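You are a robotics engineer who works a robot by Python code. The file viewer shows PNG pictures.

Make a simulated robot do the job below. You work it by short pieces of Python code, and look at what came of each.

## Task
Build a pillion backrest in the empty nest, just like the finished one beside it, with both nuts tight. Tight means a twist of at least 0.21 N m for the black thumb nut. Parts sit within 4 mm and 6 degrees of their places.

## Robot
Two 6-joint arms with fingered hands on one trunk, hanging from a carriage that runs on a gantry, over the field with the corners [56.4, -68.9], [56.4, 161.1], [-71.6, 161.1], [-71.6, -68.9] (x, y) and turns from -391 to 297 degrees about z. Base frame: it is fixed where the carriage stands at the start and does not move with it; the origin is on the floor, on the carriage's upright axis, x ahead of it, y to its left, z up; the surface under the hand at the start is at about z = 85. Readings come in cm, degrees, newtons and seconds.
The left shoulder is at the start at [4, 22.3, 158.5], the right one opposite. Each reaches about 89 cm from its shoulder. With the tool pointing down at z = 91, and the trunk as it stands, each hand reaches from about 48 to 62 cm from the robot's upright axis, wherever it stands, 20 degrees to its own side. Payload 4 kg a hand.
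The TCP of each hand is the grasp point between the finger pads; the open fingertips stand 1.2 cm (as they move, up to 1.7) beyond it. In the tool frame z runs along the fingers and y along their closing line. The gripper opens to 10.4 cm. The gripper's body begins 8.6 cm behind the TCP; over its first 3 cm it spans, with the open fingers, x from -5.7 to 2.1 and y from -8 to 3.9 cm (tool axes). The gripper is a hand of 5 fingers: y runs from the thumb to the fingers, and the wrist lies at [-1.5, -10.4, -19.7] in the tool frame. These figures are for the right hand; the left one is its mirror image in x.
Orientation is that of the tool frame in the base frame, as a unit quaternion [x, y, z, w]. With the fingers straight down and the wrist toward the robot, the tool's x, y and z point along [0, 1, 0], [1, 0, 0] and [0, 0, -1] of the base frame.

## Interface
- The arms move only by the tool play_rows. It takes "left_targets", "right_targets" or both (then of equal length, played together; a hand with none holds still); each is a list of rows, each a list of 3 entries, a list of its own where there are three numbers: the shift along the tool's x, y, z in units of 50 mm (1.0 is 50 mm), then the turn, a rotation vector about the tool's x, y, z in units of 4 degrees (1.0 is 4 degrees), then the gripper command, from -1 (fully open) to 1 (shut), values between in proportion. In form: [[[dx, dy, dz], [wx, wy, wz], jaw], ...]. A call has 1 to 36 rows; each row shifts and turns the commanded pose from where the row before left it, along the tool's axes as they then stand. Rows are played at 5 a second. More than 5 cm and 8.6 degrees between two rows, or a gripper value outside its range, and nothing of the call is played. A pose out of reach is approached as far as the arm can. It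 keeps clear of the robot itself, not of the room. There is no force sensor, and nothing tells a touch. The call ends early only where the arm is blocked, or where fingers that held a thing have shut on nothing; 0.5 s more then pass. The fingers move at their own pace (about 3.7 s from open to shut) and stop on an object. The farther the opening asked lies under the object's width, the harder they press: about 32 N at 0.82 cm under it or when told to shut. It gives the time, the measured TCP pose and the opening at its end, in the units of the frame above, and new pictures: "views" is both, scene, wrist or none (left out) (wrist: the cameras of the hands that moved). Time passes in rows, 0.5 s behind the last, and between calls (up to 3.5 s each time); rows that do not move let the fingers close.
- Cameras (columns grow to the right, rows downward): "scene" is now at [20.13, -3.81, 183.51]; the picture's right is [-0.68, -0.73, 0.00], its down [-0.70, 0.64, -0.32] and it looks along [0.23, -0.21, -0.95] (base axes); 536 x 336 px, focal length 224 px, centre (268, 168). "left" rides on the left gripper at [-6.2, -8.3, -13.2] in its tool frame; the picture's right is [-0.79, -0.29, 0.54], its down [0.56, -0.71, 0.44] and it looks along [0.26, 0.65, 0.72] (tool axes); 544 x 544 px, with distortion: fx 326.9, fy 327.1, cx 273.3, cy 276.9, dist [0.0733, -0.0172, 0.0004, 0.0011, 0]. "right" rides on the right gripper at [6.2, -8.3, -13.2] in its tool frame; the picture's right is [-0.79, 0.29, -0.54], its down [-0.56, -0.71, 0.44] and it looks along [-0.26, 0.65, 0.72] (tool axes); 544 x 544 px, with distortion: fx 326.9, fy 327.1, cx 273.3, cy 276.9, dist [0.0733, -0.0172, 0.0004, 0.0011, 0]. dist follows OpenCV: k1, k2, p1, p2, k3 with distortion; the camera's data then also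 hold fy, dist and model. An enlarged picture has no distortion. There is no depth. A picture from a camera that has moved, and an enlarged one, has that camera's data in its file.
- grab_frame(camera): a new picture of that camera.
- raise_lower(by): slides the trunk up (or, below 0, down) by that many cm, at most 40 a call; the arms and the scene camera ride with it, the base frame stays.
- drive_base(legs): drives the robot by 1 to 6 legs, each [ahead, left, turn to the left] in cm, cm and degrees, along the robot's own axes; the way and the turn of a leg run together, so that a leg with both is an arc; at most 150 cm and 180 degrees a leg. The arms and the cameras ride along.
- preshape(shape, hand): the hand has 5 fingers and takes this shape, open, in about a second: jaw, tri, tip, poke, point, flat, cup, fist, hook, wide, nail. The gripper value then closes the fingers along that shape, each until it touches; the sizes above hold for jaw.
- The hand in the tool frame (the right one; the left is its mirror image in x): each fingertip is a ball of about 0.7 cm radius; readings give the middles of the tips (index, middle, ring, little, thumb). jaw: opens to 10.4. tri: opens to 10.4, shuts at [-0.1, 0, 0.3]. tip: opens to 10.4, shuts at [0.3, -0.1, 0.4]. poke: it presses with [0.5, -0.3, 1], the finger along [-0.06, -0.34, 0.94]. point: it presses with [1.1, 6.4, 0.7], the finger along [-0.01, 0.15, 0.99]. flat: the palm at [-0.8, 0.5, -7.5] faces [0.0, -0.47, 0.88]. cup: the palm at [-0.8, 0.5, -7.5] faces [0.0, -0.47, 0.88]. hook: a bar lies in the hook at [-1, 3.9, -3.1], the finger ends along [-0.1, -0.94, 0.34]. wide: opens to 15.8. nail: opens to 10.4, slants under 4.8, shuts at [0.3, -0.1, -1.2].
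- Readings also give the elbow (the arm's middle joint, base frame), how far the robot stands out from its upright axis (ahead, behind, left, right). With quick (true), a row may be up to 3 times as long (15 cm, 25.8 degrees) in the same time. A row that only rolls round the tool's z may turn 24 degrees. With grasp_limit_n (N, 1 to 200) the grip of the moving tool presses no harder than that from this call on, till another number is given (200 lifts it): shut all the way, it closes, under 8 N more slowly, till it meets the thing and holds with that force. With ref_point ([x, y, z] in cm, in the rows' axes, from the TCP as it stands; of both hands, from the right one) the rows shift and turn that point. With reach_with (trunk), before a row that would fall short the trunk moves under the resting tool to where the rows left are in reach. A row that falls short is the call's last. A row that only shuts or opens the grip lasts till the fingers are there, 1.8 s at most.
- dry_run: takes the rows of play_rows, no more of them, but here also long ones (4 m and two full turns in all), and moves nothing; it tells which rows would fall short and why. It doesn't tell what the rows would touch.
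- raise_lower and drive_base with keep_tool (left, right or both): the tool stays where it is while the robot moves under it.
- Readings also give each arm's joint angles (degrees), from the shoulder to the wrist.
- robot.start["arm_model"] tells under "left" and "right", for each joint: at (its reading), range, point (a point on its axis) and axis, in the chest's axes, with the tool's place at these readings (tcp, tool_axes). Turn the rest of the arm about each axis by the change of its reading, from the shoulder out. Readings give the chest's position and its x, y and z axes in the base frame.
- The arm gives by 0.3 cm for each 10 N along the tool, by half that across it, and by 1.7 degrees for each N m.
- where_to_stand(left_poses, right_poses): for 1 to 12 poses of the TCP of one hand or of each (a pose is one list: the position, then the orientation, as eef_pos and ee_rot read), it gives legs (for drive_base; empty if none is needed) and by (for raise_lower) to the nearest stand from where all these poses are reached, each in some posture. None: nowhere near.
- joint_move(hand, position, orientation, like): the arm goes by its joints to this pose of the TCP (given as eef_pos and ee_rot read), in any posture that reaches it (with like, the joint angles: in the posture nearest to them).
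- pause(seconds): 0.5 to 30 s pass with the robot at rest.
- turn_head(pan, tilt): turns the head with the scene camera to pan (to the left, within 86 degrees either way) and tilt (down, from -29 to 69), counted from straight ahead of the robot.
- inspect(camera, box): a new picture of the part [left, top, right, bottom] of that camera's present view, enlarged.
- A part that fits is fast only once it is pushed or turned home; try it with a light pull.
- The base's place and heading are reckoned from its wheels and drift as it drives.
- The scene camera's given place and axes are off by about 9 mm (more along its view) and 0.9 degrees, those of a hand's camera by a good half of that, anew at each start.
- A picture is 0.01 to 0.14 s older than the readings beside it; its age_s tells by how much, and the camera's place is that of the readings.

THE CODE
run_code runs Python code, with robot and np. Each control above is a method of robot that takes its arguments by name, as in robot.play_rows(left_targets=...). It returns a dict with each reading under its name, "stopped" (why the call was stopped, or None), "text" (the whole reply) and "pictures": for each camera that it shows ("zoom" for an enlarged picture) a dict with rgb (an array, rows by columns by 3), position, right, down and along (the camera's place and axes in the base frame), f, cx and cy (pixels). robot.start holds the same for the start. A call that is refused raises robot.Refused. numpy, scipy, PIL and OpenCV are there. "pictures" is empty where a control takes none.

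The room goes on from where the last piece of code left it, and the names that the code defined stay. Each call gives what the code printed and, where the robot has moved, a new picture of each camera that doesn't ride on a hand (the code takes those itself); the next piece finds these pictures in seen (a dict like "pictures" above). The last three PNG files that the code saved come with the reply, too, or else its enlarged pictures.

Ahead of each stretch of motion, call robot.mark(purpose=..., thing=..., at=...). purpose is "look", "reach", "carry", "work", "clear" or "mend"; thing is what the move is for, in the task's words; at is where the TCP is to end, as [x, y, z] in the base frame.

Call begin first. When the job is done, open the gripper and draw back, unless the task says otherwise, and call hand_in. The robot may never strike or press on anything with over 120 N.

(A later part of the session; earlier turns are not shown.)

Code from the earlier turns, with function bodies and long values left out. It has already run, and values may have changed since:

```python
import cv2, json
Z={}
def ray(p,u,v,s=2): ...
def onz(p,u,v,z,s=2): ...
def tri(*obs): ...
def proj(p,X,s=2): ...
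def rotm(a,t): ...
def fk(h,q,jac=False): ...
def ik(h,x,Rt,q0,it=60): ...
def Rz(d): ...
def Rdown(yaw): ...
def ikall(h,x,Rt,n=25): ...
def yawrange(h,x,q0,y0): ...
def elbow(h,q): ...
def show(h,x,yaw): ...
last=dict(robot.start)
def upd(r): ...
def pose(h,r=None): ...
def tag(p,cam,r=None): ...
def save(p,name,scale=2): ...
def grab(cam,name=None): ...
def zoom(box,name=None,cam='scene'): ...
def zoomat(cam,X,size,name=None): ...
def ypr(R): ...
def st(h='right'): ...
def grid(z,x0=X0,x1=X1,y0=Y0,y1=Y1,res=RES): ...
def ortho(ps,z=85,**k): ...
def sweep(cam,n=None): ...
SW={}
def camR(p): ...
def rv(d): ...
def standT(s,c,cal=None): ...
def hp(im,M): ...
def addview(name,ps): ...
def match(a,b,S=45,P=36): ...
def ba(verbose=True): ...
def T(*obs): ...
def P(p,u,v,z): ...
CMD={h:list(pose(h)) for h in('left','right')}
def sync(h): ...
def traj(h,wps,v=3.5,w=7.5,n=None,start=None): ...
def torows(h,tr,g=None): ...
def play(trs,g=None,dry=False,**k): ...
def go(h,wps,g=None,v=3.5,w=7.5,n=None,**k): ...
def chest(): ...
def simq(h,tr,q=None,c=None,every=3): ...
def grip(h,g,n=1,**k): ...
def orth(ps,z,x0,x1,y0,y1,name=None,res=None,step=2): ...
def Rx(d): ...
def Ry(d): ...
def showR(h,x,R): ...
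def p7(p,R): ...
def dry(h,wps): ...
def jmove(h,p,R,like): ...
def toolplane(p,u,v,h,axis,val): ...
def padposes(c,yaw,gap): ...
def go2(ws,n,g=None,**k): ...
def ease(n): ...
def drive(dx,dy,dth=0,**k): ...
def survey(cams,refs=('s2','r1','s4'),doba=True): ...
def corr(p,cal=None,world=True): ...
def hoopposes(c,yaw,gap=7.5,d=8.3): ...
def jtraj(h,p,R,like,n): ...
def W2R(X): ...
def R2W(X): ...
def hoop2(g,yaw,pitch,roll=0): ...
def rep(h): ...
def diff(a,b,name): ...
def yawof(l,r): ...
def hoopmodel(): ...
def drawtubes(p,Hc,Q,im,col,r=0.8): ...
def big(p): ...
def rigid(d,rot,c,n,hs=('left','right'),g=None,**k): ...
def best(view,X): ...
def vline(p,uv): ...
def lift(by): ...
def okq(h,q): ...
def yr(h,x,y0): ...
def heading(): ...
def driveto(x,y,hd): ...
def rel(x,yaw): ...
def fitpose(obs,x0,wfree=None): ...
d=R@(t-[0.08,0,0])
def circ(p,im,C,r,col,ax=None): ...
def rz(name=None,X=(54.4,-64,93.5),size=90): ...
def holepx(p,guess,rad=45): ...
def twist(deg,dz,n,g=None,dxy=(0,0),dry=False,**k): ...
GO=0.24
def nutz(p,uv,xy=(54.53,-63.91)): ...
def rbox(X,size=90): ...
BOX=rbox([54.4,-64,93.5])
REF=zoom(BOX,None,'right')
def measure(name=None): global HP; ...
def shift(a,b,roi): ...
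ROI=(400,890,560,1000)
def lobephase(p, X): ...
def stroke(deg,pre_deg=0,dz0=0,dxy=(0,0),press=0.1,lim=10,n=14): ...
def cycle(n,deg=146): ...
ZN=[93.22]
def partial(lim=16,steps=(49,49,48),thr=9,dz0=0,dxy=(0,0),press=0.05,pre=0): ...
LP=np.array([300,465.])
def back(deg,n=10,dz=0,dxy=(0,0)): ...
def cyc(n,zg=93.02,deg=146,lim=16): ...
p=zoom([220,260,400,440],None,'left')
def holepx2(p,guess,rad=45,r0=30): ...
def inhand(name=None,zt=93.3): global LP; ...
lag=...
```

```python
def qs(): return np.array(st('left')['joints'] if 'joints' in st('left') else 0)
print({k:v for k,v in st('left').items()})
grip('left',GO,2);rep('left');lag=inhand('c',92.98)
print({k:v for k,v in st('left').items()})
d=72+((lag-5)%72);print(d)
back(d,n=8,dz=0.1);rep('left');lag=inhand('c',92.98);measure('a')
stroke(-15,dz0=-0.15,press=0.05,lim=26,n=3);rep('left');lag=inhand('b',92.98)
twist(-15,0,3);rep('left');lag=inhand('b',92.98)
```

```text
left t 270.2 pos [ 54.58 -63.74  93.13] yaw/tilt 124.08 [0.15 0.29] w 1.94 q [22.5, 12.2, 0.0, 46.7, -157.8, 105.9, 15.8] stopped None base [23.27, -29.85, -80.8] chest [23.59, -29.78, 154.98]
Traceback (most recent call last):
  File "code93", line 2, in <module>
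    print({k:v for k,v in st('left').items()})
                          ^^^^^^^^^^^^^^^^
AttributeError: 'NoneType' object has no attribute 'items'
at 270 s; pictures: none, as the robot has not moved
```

```python
print({k:v for k,v in last.items() if k not in('text','pictures')})
back(106,n=8,dz=0.1);rep('left');lag=inhand('c',92.98);measure('a')
if abs(lag-5)<12:
    stroke(-15,dz0=-0.12,press=0.05,lim=26,n=3);rep('left');lag=inhand('b',92.98)
    twist(-15,0,3);rep('left');lag=inhand('b',92.98)
```

```text
{'stopped': None, 'time_s': 270.2, 'left_eef_pos': [54.58, -63.74, 93.13], 'left_ee_rot': [-0.293, 0.956, 0.002, -0.002], 'left_width': 1.94, 'left_shape': 'tri', 'left_fingertips': [[-0.71, 1.64, 0.42], [1.0, 1.54, 0.34], [2.72, -0.36, -6.63], [4.42, -0.64, -6.96], [-0.37, -1.85, 0.19]], 'left_joint angles': [22.5, 12.2, 0.0, 46.7, -157.8, 105.9, 15.8], 'left_elbow': [55.62, -44.68, 124.89], 'right_eef_pos': [18.54, -75.37, 108.11], 'right_ee_rot': [0.684, 0.729, -0.001, -0.003], 'right_width': 2.65, 'right_shape': 'nail', 'right_fingertips': [[0.79, 1.99, -1.05], [-1.01, -0.51, -4.73], [-2.64, -0.72, -5.6], [-4.21, -0.92, -6.16], [0.0, -2.13, -1.31]], 'right_joint angles': [12.6, 7.7, 0.0, 86.4, -135.7, 94.5, 99.4], 'right_elbow': [-0.92, -48.16, 122.24], 'trunk travel left (down, up)': [-72.3, 7.7], 'robot x, y, heading': [23.27, -29.85, -80.8], 'stands out': [54.1, 9.4, 39.3, 32.6], 'chest position': [23.59, -29.78, 154.98], 'chest axes': [[0.1567, -0.9876, 0.0], [0.9876, 0.1567, 0.0004], [-0.0004, -0.0001, 1.0]], 'head pan, tilt': [-42.7, 71.5], 'arm_model': {'left': {'at': [30.63, -12.28, 0.0, 56.37, 163.86, 50.94, -171.07], 'range': [[-66.0, 170.0], [-23.0, 147.0], [0.0, 0.0], [2.0, 144.0], [-164.0, 164.0], [-115.0, 115.0], [-172.0, 172.0]], 'point': [[4.0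, 15.24, 0.0], [4.0, 22.3, 0.0], [9.14, 20.1, -8.68], [23.73, 14.98, -27.39], [33.35, 13.28, -30.78], [53.43, 4.63, -32.25], [56.75, 4.65, -36.65]], 'axis': [[0.0, -1.0, 0.0], [0.8605, 0.0, 0.5094], [0.0, 0.0, 0.0], [-0.1083, -0.9771, 0.183], [-0.9922, 0.1178, 0.0415], [0.1213, 0.9878, 0.0972], [-0.6022, -0.0046, 0.7983]], 'slides': [False, False, False, False, False, False, False], 'tcp': [63.89, 3.23, -51.98], 'tool_axes': [[-0.0026, 1.0, 0.0038], [1.0, 0.0026, 0.0005], [0.0005, 0.0038, -1.0]]}, 'right': {'at': [-42.38, 72.2, 0.0, 120.34, 17.85, -34.93, 57.12], 'range': [[-66.0, 170.0], [-23.0, 147.0], [0.0, 0.0], [2.0, 144.0], [-164.0, 164.0], [-115.0, 115.0], [-172.0, 172.0]], 'point': [[4.0, -15.23, 0.0], [4.0, -22.3, 0.0], [1.87, -32.13, -2.33], [-0.85, -55.07, -9.81], [7.07, -52.8, -16.05], [26.84, -46.1, -22.71], [30.15, -46.09, -27.11]], 'axis': [[0.0, -1.0, 0.0], [-0.7387, 0.0, 0.6741], [0.0, 0.0, 0.0], [0.6418, -0.3056, 0.7033], [0.7416, 0.4809, -0.4677], [0.6708, -0.5428, 0.5054], [0.6018, 0.0001, -0.7986]], 'slides': [False, False, False, False, False, False, False], 'tcp': [37.28, -44.59, -42.44], 'tool_axes': [[-0.0001, 1.0, 0.0], [1.0, 0.0001, 0.0], [0.0, 0.0, -1.0]]}}, 'taken': '', '5.90 times; it has an f, cx and cy of its own': '', '4.87 times; it has an f, cx and cy of its own': '', '4.73 times; it has an f, cx and cy of its own': '', '4.79 times; it has an f, cx and cy of its own': '', '4.67 times; it has an f, cx and cy of its own': '', '4.83 times; it has an f, cx and cy of its own': '', '3.10 times; it has an f, cx and cy of its own': '', '2.96 times; it has an f, cx and cy of its own': '', '2.94 times; it has an f, cx and cy of its own': '', "right joints allow a turn about the tool's z of": [60.0, -40.0], '5.96 times; it has an f, cx and cy of its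 own': '', 'stopped in row 6 (right hand)': 'the held thing left the tool; the commanded pose is now the measured one', '2.61 times; it has an f, cx and cy of its own': '', '8.84 times; it has an f, cx and cy of its own': '', '6.59 times; it has an f, cx and cy of its own': '', '10.72 times; it has an f, cx and cy of its own': '', '6.19 times; it has an f, cx and cy of its own': '', '6.07 times; it has an f, cx and cy of its own': '', "left joints allow a turn about the tool's z of": [0.0, -150.0], '4.32 times; it has an f, cx and cy of its own': '', '3.69 times; it has an f, cx and cy of its own': '', '10.50 times; it has an f, cx and cy of its own': '', '4.98 times; it has an f, cx and cy of its own': '', '5.00 times; it has an f, cx and cy of its own': '', '5.11 times; it has an f, cx and cy of its own': '', '4.29 times; it has an f, cx and cy of its own': '', '4.24 times; it has an f, cx and cy of its own': '', '3.64 times; it has an f, cx and cy of its own': '', '2.74 times; it has an f, cx and cy of its own': '', '8.93 times; it has an f, cx and cy of its own': '', '6.70 times; it has an f, cx and cy of its own': '', 'stopped in leg 1': "the robot was blocked (the scanner: something stands in the base's way); the commanded pose is now the measured one", '4.10 times; it has an f, cx and cy of its own': '', '4.57 times; it has an f, cx and cy of its own': '', '9.57 times; it has an f, cx and cy of its own': '', '3.65 times; it has an f, cx and cy of its own': '', '3.22 times; it has an f, cx and cy of its own': '', '3.42 times; it has an f, cx and cy of its own': '', '6.10 times; it has an f, cx and cy of its own': '', '3.05 times; it has an f, cx and cy of its own': ''}
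left t 273.5 pos [ 54.42 -63.8   93.09] yaw/tilt -130.24 [ 0.32 -0.12] w 4.0 q [-6.5, 21.3, 0.0, 74.7, -119.3, 53.1, 105.8] stopped None base [23.27, -29.85, -80.8] chest [23.56, -29.79, 154.98]
   err [-0.08  0.03 -0.03] tips [[-0.82, 2.7, 0.38], [1.02, 2.67, 0.43], [2.56, -0.8, -5.64], [4.22, -0.97, -6.16], [-0.07, -2.8, 0.27]]
   in hand px [316. 472.] [ 54.42 -64.1   92.98] lobe-hand 1.7 lobe 15.5 yaw err 0.03
   nut px [531.24 595.9 ] shift [-4.06  5.35] top [ 54.53 -63.92  93.01]
left t 276.1 pos [ 54.59 -64.08  93.03] yaw/tilt -144.77 [-0.11 -0.2 ] w 1.82 q [-2.3, 21.3, 0.0, 69.4, -117.0, 61.9, 90.8] stopped None base [23.27, -29.85, -80.8] chest [23.58, -29.8, 154.98]
   err [ 0.09 -0.25  0.08] tips [[-0.64, 1.61, 0.38], [0.97, 1.42, 0.28], [2.74, -0.53, -6.51], [4.28, -0.81, -6.95], [-0.3, -1.77, 0.22]]
   in hand px [318. 461.] [ 54.52 -63.9   92.98] lobe-hand 18.5 lobe 17.7 yaw err 0.5
left t 277.2 pos [ 54.63 -64.06  93.02] yaw/tilt -159.64 [-0.1  -0.35] w 1.68 q [2.7, 20.8, 0.0, 64.1, -118.6, 71.8, 78.1] stopped None base [23.27, -29.85, -80.8] chest [23.58, -29.81, 154.98]
   err [ 0.13 -0.23  0.07] tips [[-0.64, 1.61, 0.38], [1.04, 1.25, 0.27], [2.74, -0.53, -6.51], [4.27, -0.69, -7.16], [0.47, -1.65, 0.19]]
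   in hand px [331. 453.] [ 54.52 -63.88  92.98] lobe-hand 21.2 lobe 5.6 yaw err 0.63
at 277 s; pictures: scene, c.png, a.png, b.png
```

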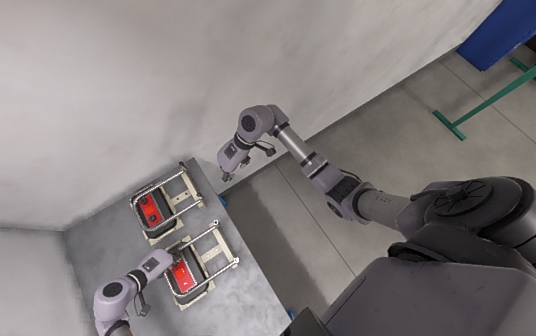

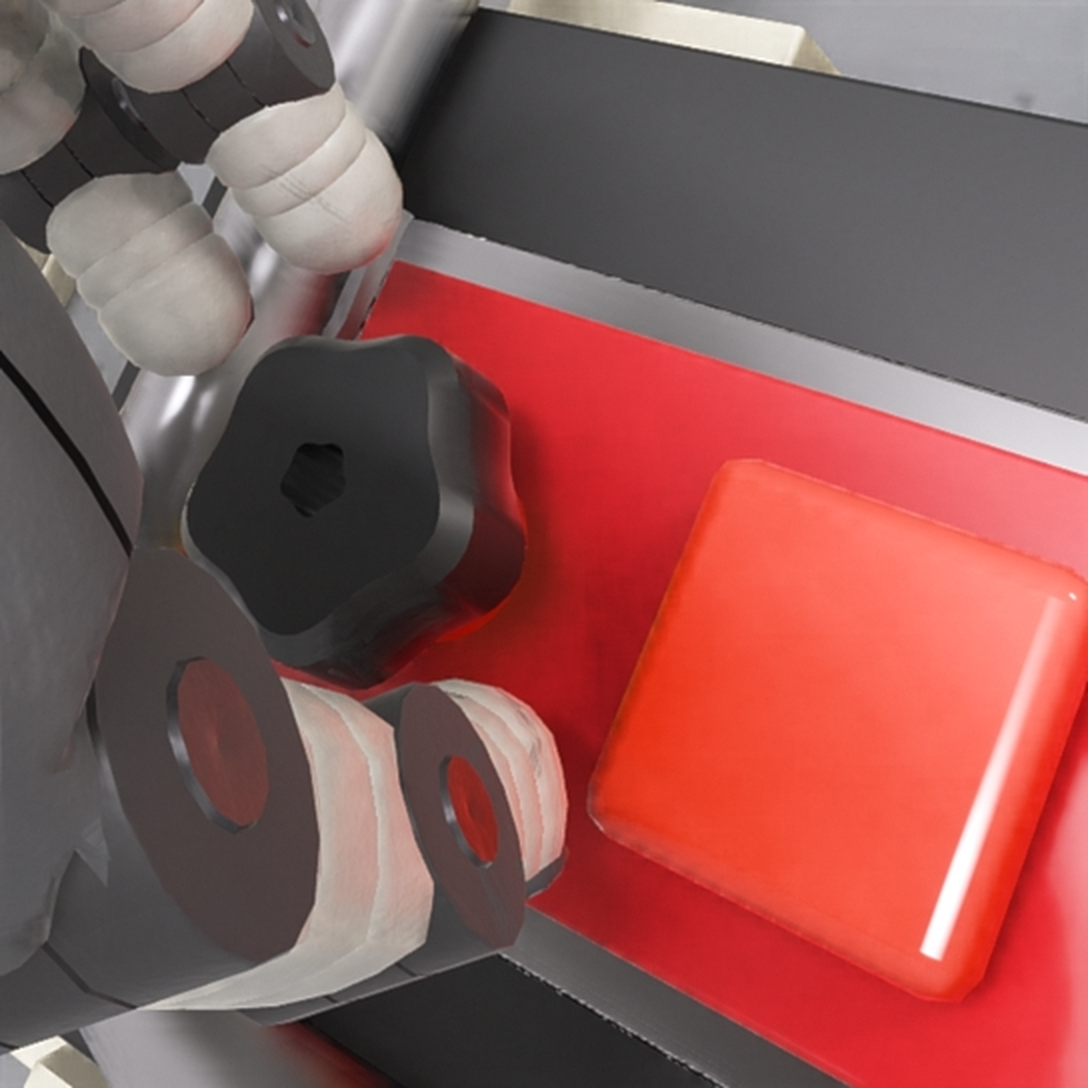

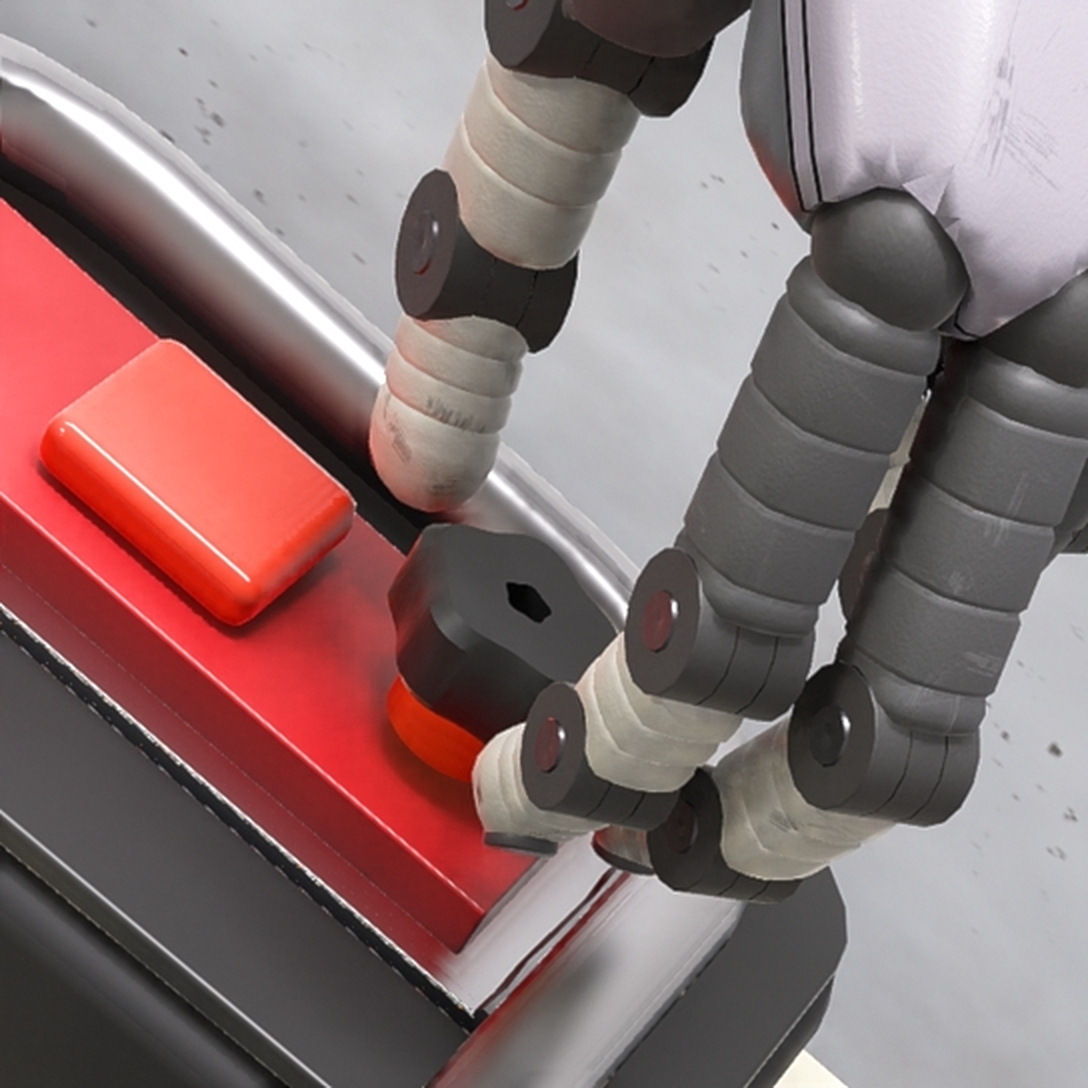

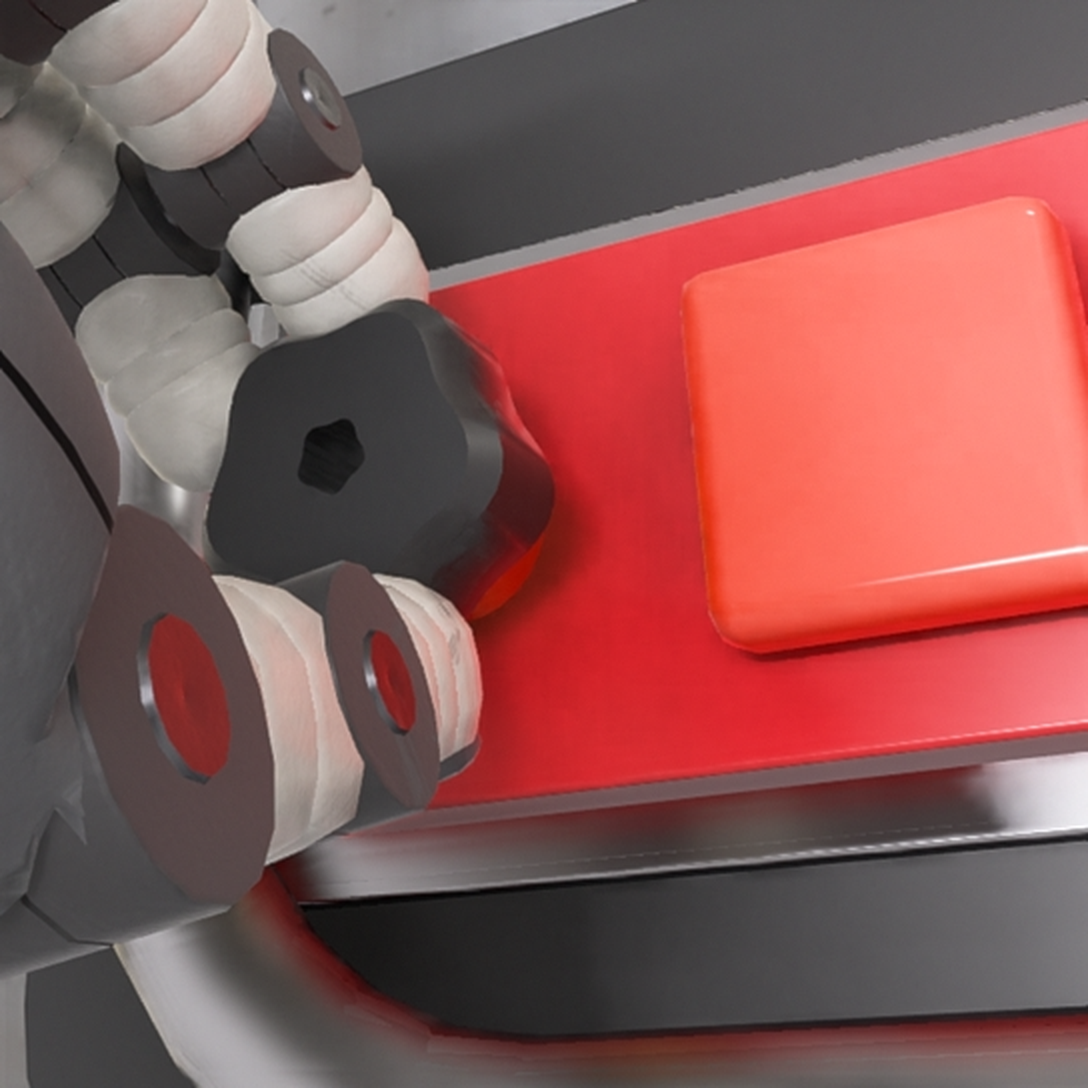

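```python
twist(-14,0,3);rep('left');lag=inhand('b',92.98)
```

```text
left t 278.1 pos [ 54.61 -64.3   92.86] yaw/tilt -173.68 [-0.32 -0.02] w 1.71 q [7.7, 19.9, 0.0, 58.6, -122.3, 80.3, 66.0] stopped None base [23.27, -29.85, -80.8] chest [23.58, -29.82, 154.98]
   err [ 0.11 -0.47 -0.09] tips [[-0.74, 1.77, 0.35], [1.0, 1.23, 0.29], [2.74, -0.53, -6.51], [4.27, -0.69, -7.16], [0.0, -1.72, 0.2]]
   in hand px [351. 434.] [ 54.59 -63.85  92.98] lobe-hand 33.5 lobe 3.8 yaw err 0.59
at 278 s; pictures: scene, b.png
```

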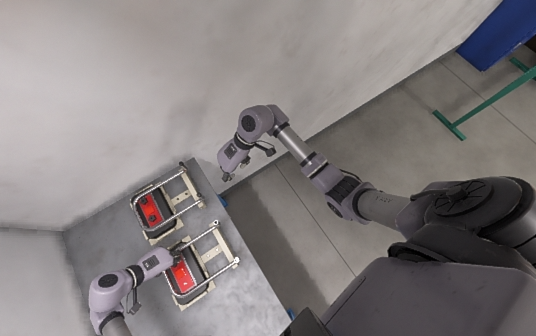

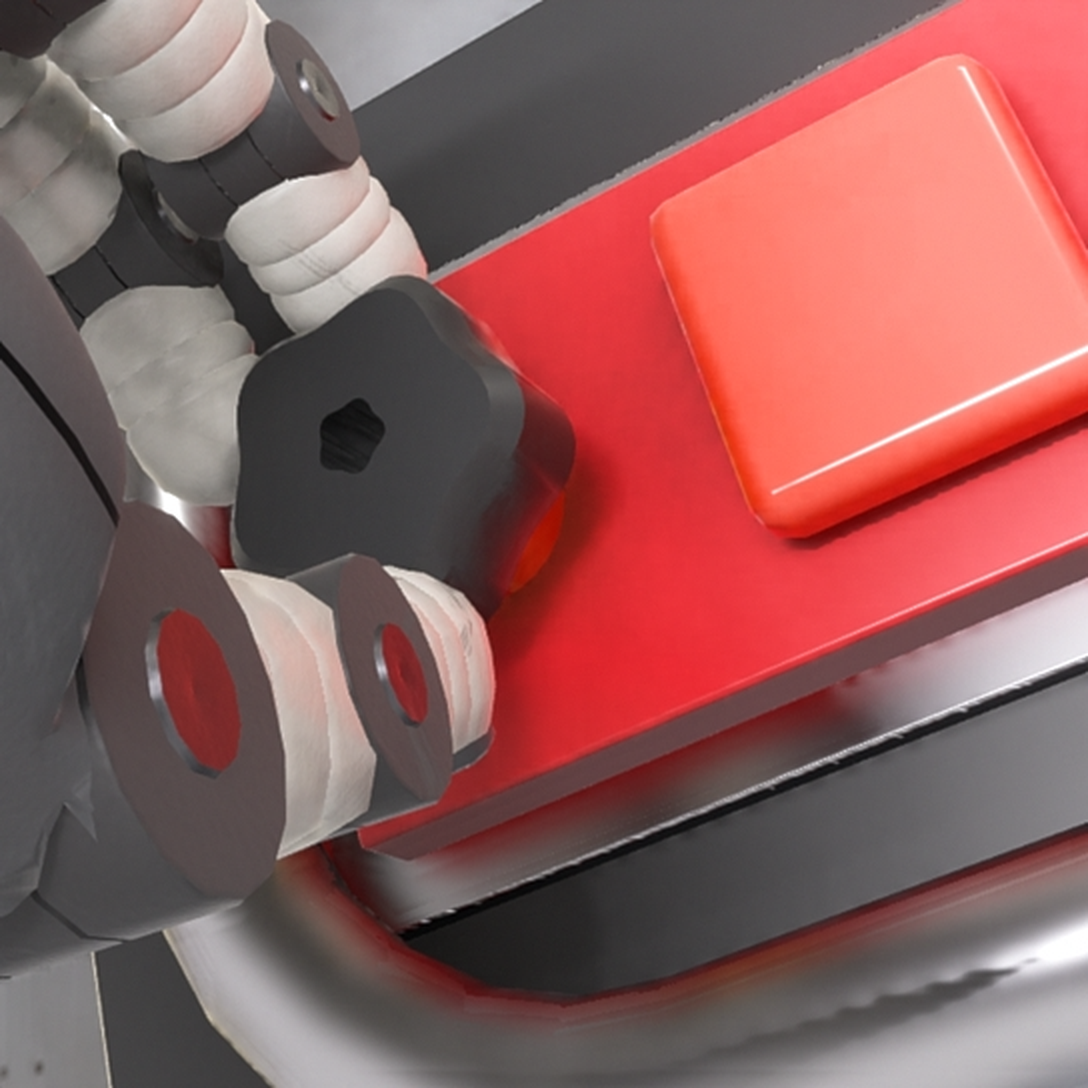

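```python
for d in (20,20,21):
    twist(-d,0,3,g=1,grasp_limit_n=32);rep('left');lag=inhand('b',92.98)
    if last['stopped']: break
measure('a');
```

```text
left t 279.2 pos [ 53.48 -64.36  93.  ] yaw/tilt 165.94 [-0.24  0.68] w 0.78 q [14.3, 17.3, 0.0, 52.1, -131.7, 91.3, 49.8] stopped None base [23.24, -29.84, -80.8] chest [23.41, -30.02, 155.0]
   err [-1.02 -0.53  0.05] tips [[-0.59, 0.67, 0.26], [0.95, 0.85, 0.2], [2.74, -0.53, -6.51], [4.27, -0.69, -7.16], [0.47, 0.42, -0.36]]
   in hand px [350. 477.] [ 53.73 -64.21  92.98] lobe-hand 6.5 lobe 28.4 yaw err 0.21
left t 280.4 pos [ 53.22 -64.16  93.06] yaw/tilt 145.69 [-0.18  1.07] w 0.09 q [19.0, 14.7, 0.0, 48.4, -143.1, 99.5, 33.7] stopped None base [23.26, -29.85, -80.8] chest [23.39, -29.99, 155.0]
   err [-1.28 -0.33  0.11] tips [[-0.58, 0.61, 0.46], [1.02, 0.81, 0.46], [2.74, -0.53, -6.51], [4.27, -0.69, -7.16], [0.26, 0.46, -0.35]]
   in hand px [354. 521.] [ 53.87 -64.52  92.98] lobe-hand -28.4 lobe -26.7 yaw err -0.04
left t 281.5 pos [ 52.99 -63.71  92.9 ] yaw/tilt 124.8 [0.31 0.94] w 0.01 q [22.0, 11.5, 0.0, 47.3, -157.2, 106.0, 17.0] stopped None base [23.26, -29.85, -80.8] chest [23.35, -29.85, 154.88]
   err [-1.51  0.12 -0.05] tips [[-0.63, 0.57, 0.41], [1.02, 0.58, 0.44], [2.74, -0.53, -6.51], [4.27, -0.69, -7.16], [0.09, 0.51, -0.18]]
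   in hand px [386. 561.] [ 53.92 -64.47  92.98] lobe-hand -20.2 lobe 32.6 yaw err 0.07
   nut px [544.3  658.47] shift [  6 -20] top [ 54.59 -64.46  92.42]
at 281 s; pictures: scene, b.png, a.png
```

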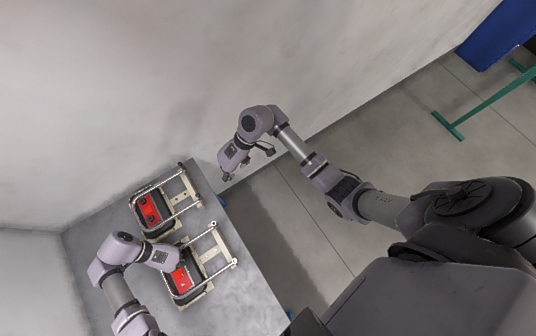

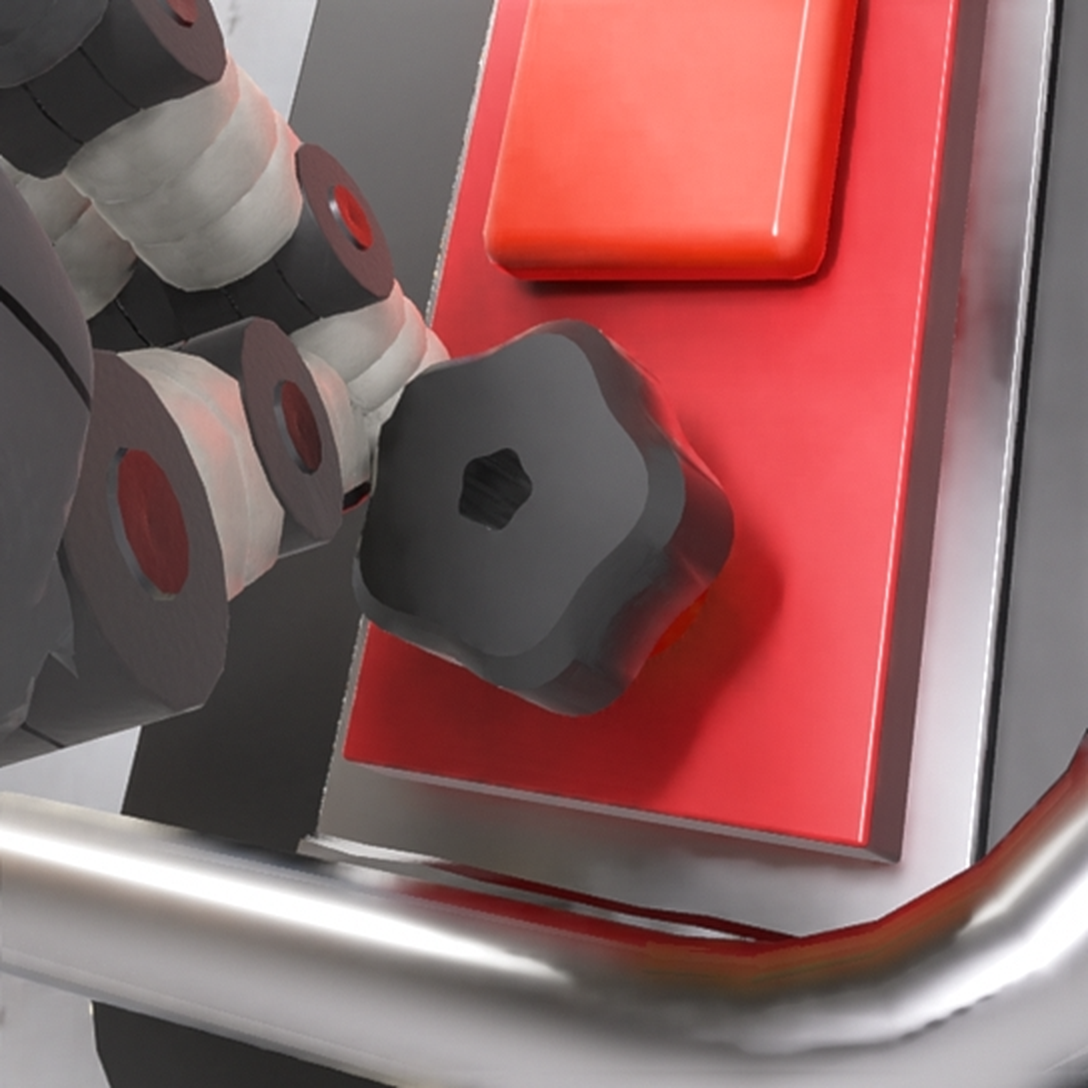

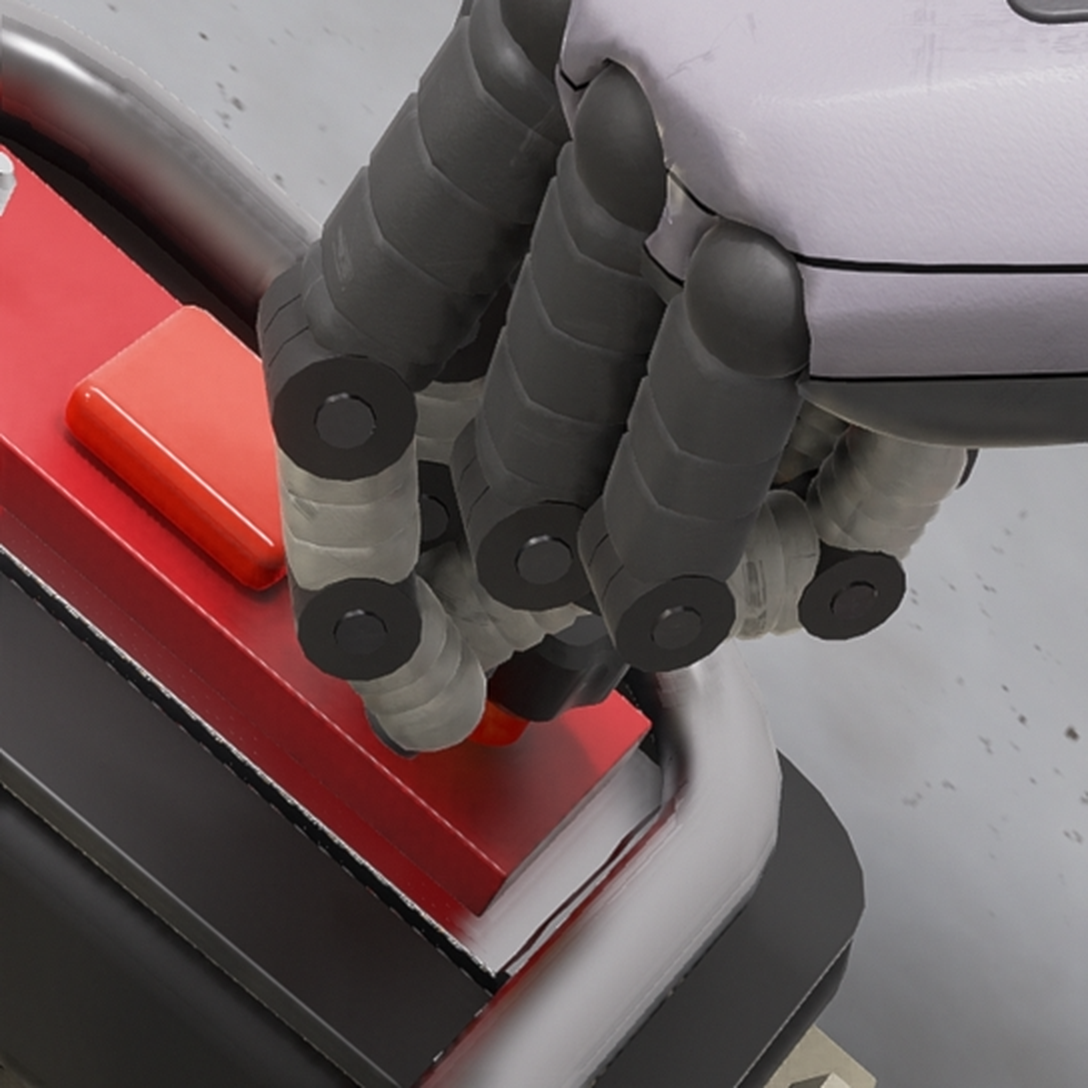

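```python
robot.mark(purpose='mend',thing='black thumb nut',at=[52.7,-63.7,95.5])
p,R=CMD['left']
tr=[(p+d,R) for d in ([-0.8,0.05,0.0],[-1.6,0.15,0.05],[-1.9,0.2,0.3],[-1.9,0.2,1.2],[-1.8,0.15,2.1],[-1.7,0.1,2.5])]
play({'left':tr},[1,1,1,1,1,0.9],grasp_limit_n=10);rep('left')
pl=grab('left','l_now'); pr=zoom(BOX,'r_now','right');print(shift(REF,pr,ROI))
zoomat('scene',[50,-60,90],90,'s_now');
```

```text
left t 283.2 pos [ 52.76 -63.94  95.59] yaw/tilt 124.91 [ 0.07 -0.22] w 0.71 q [19.6, 11.1, 0.0, 56.1, -156.9, 111.3, 20.4] stopped None base [23.27, -29.85, -80.8] chest [23.6, -29.86, 155.05]
   err [-0.04 -0.21  0.14] tips [[-0.61, 1.1, 0.4], [1.04, 0.96, 0.45], [2.68, -0.73, -5.78], [4.33, -0.91, -6.25], [0.12, -0.91, 0.23]]
[ -4.9  -13.84]
at 283 s; pictures: scene, l_now.png, r_now.png, s_now.png
```

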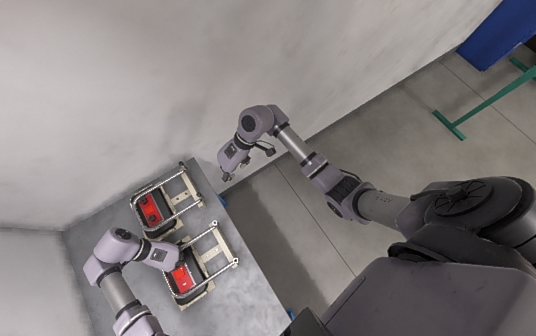

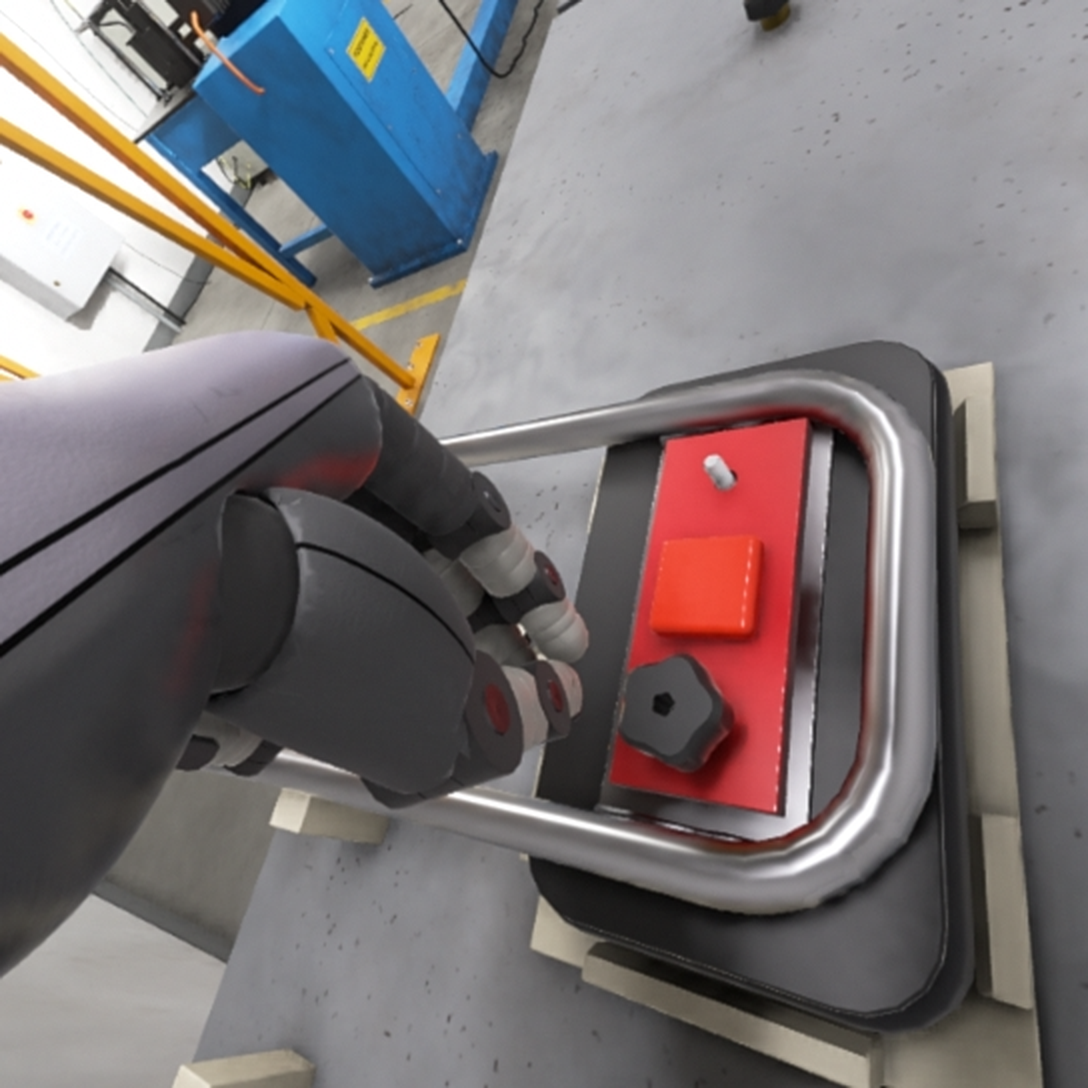

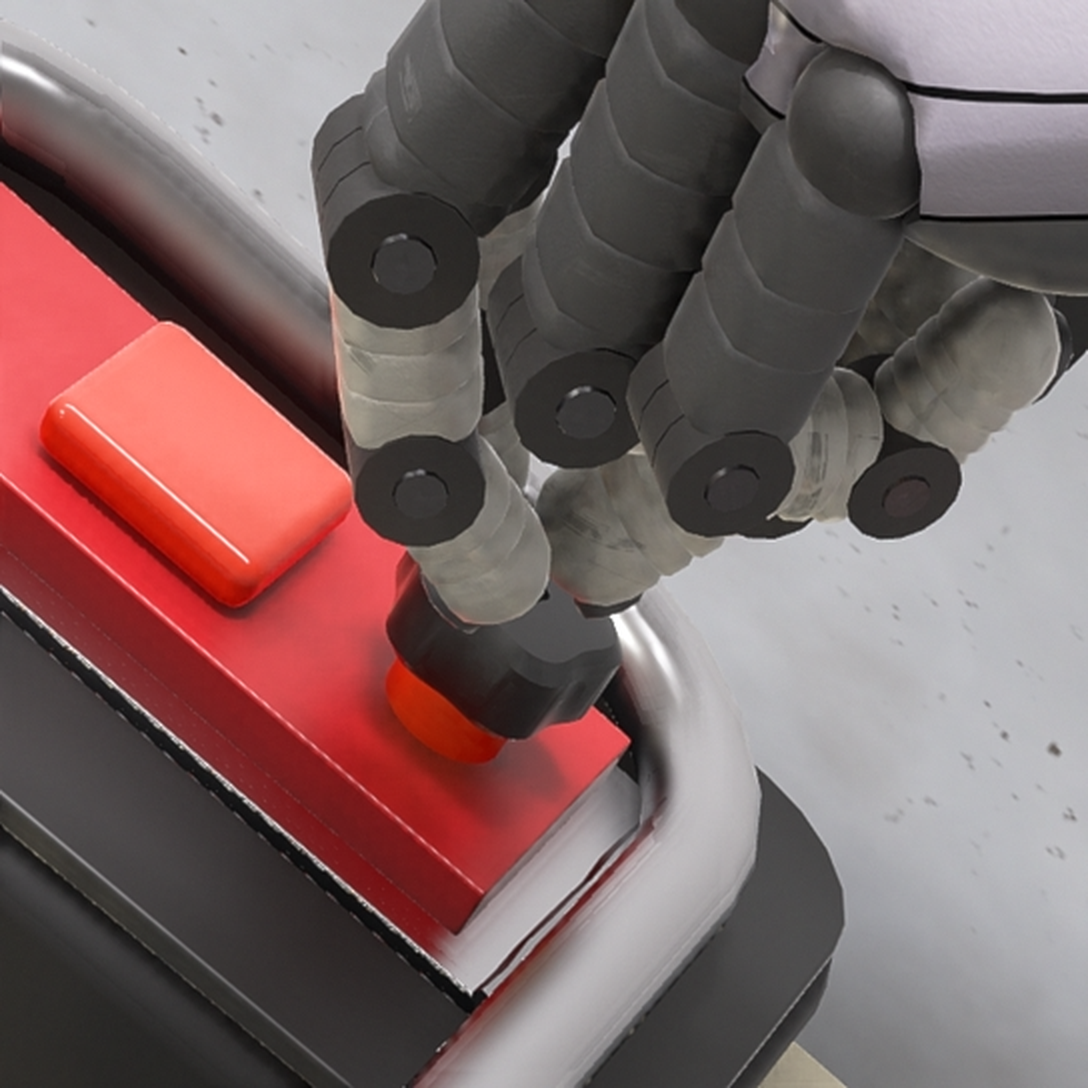

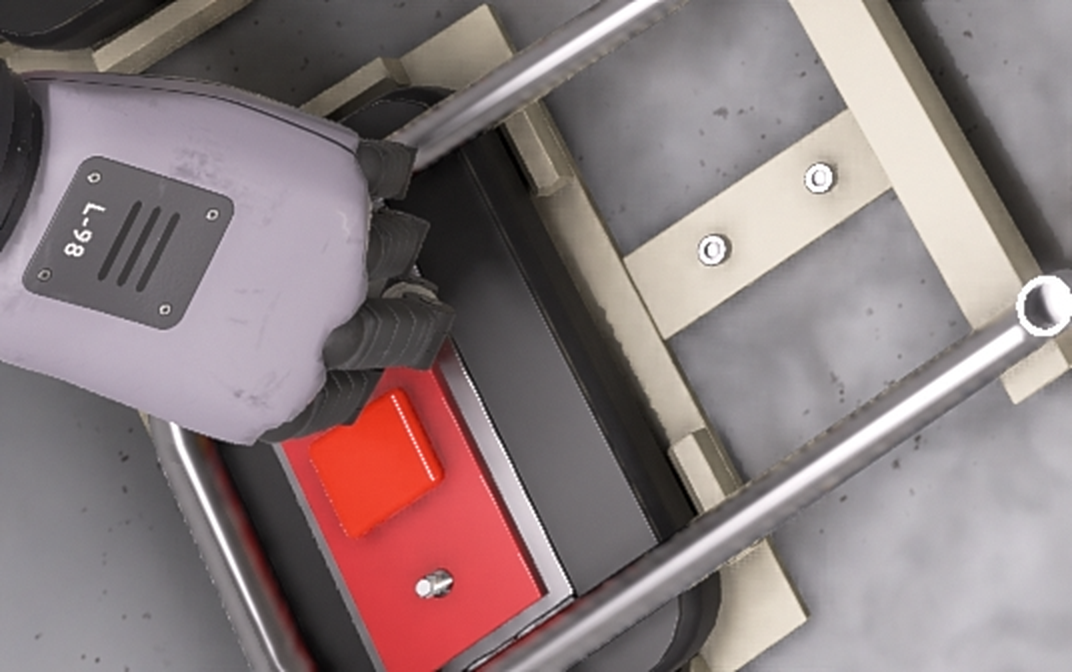

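```python
survey(['scene','left','right'],refs=('s2','s14','s17'))
pz=zoom([280,305,380,405],'b','left');Z['n1z']=pz
h=holepx2(pz,((662/2-280)*10.88,(705/2-305)*10.88),30,r0=45) if 0 else holepx(pz,((662/2-280)*10.88,(705/2-305)*10.88),90)
X=P(pz,*h,92.98);print(h,X,lobephase(pz,X))
ps=zoom([320,200,400,280],'c','left');Z['st2l']=ps
pr2=zoomat('right',[54.6,-55.9,92],70,'a');Z['st2r']=pr2
```

```text
s20 [231, 252, 355]
l20 [117, 130, 183, 133]
r20 [317, 301, 234, 120, 85]
rms 0.01 zt 84.98 0.03
scene [ 0.73  0.65  0.08  0.73 -0.48  0.01] sd [0.03 0.03 0.08 0.02 0.02 0.03]
left [-0.14  0.32  0.04 -0.44  0.52  0.12] sd [0.02 0.02 0.03 0.03 0.03 0.03]
right [-0.28 -0.09 -0.72 -0.03  0.38 -0.06] sd [0.03 0.02 0.04 0.03 0.03 0.03]
stand 8 [-0.07  0.05  0.05] [0.06 0.06 0.06]
stand 9 [-0.03  0.07 -0.04] [0.06 0.06 0.07]
stand 10 [-0.06  0.1   0.02] [0.05 0.06 0.05]
view r19 [ 0.03 -0.1   0.12 -0.04  0.05 -0.09]
view s20 [ 0.   -0.06  0.02  0.02  0.02  0.03]
view l20 [ 0.01 -0.06  0.02  0.02  0.12  0.  ]
view r20 [-0.06  0.08 -0.02  0.    0.09  0.05]
[557.95 511.56] [ 54.69 -63.71  92.98] 4.502909359437669
at 283 s; pictures: b.png, c.png, a.png
```

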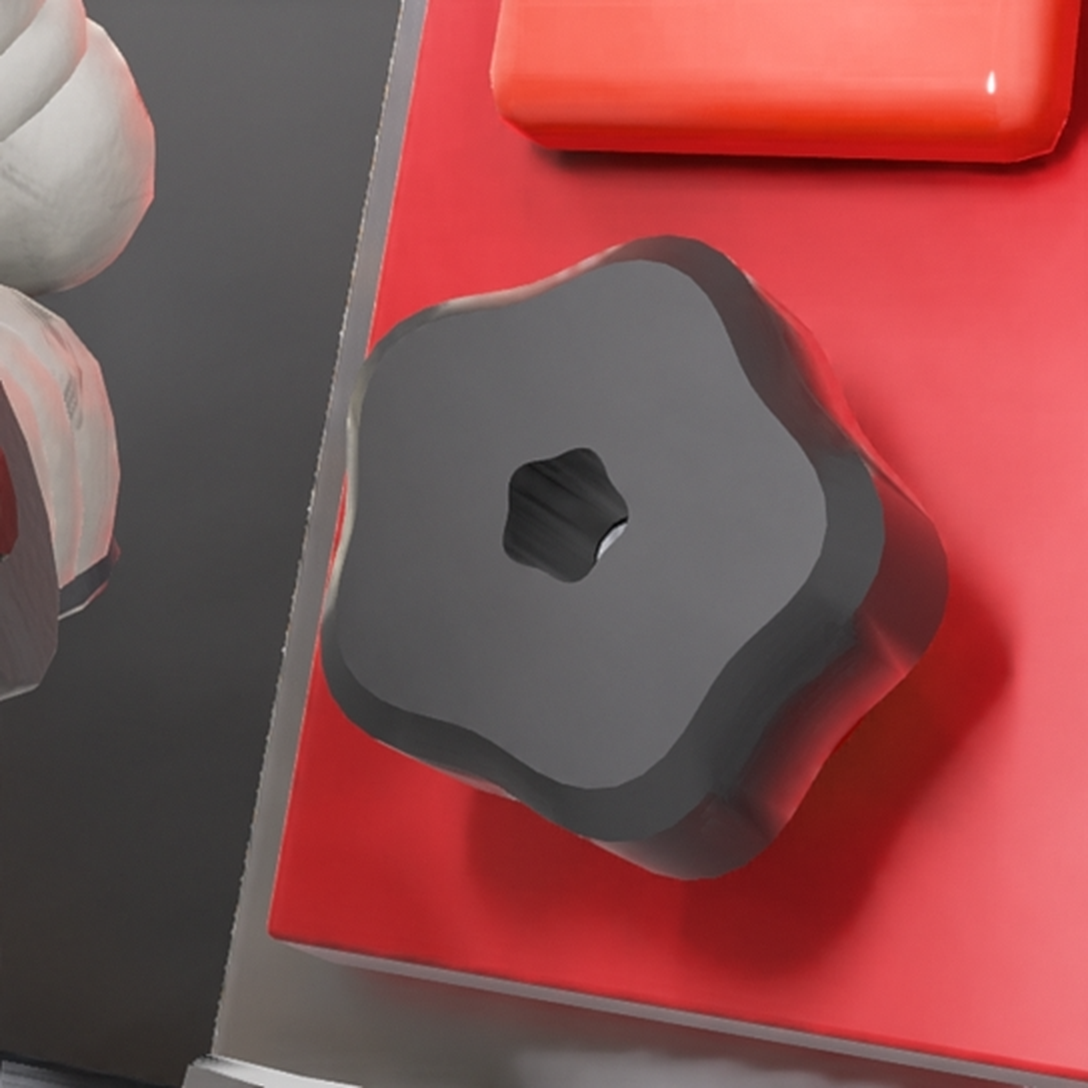

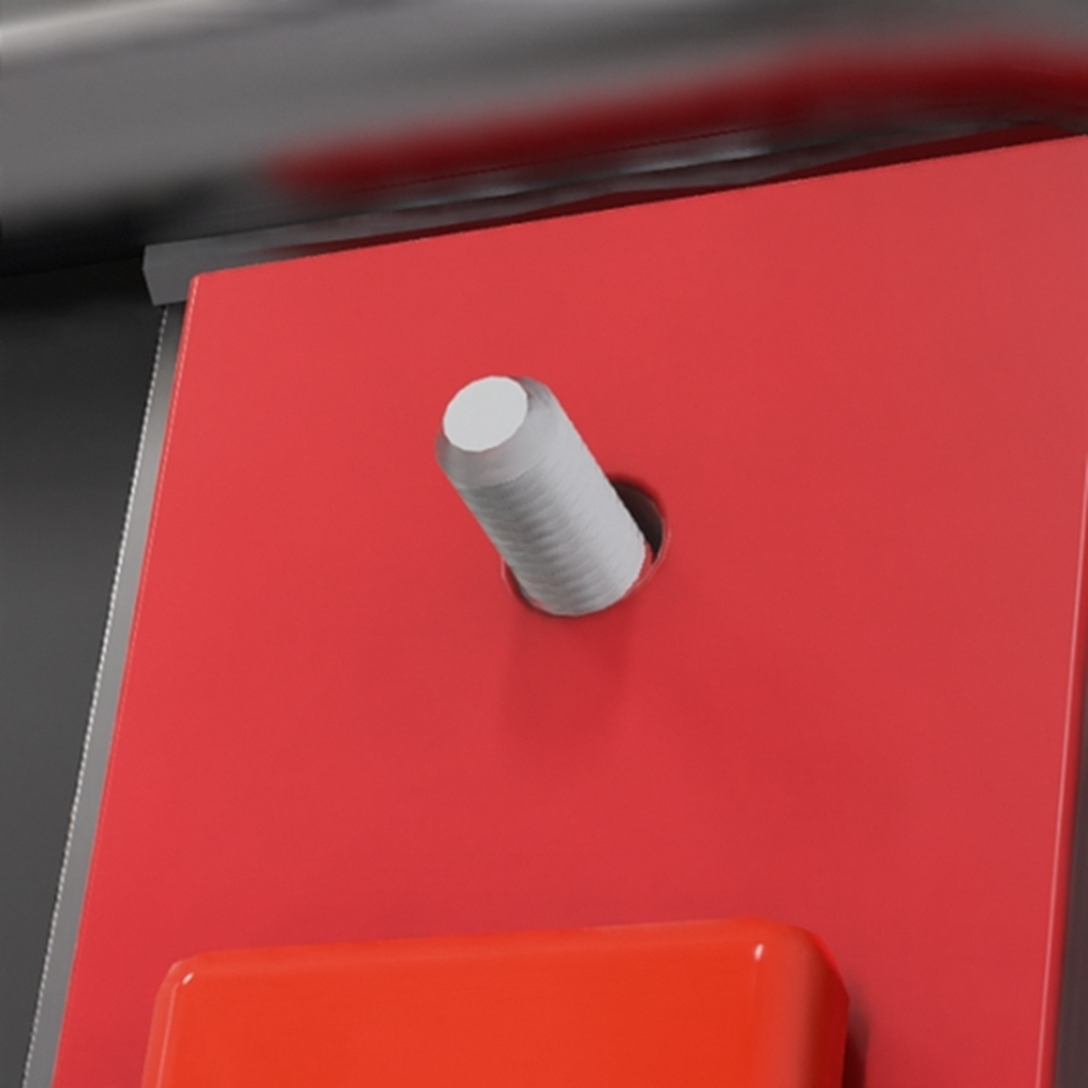

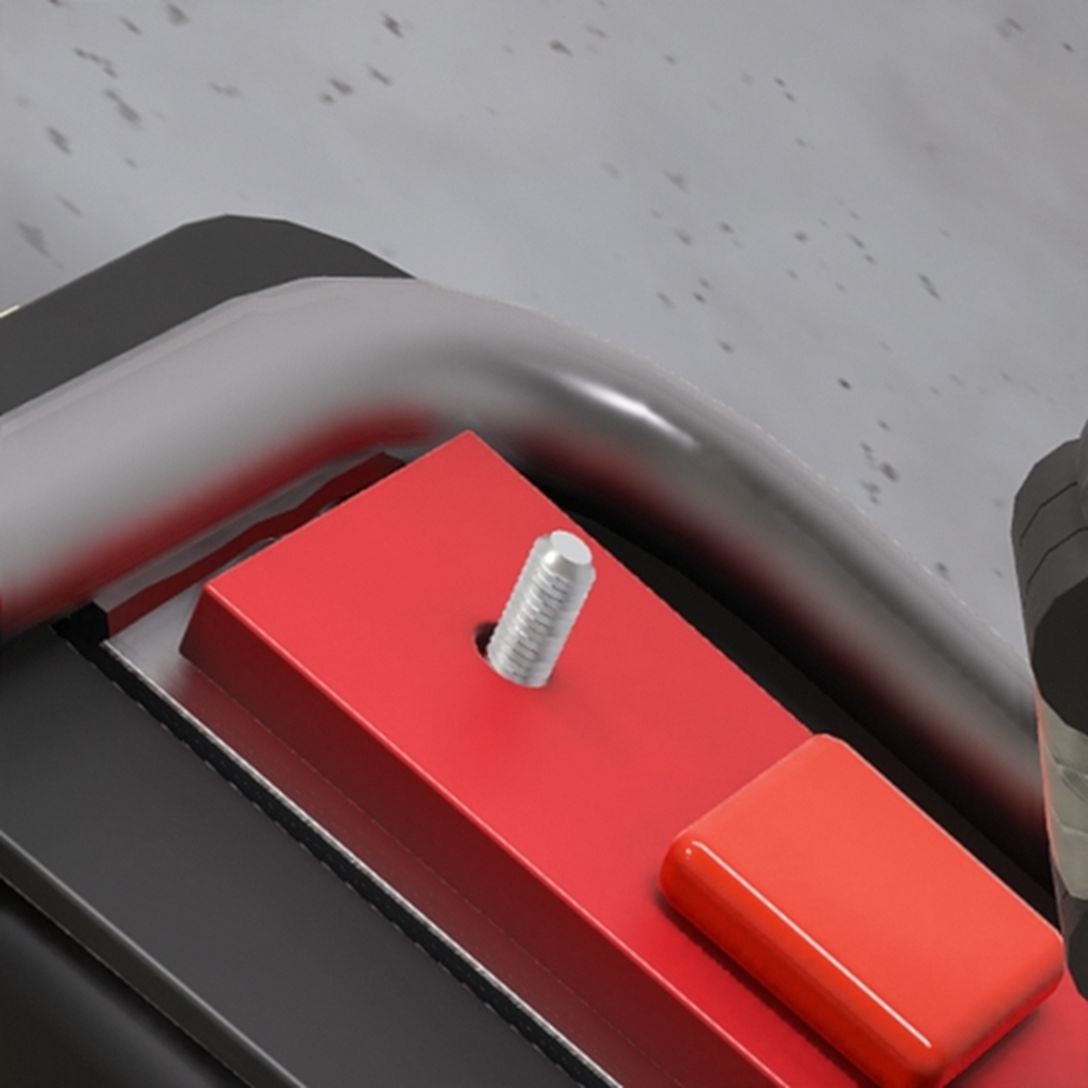

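```python
print(T((Z['st2l'],485,413),(Z['st2r'],571,549)))
print(P(Z['st2l'],485,413,92.15),P(Z['st2r'],571,549,92.15))
orth(SW['s20'],85.8,28,66,-100,-45,'o1',res=0.05,step=5)
orth(SW['s20'],93.0,28,66,-100,-45,'o2',res=0.05,step=5)
```

```text
(array([ 54.76, -55.76,  92.16]), np.float64(0.01))
[ 54.75 -55.74  92.15] [ 54.77 -55.77  92.15]
at 283 s; pictures: o1.png, o2.png
```

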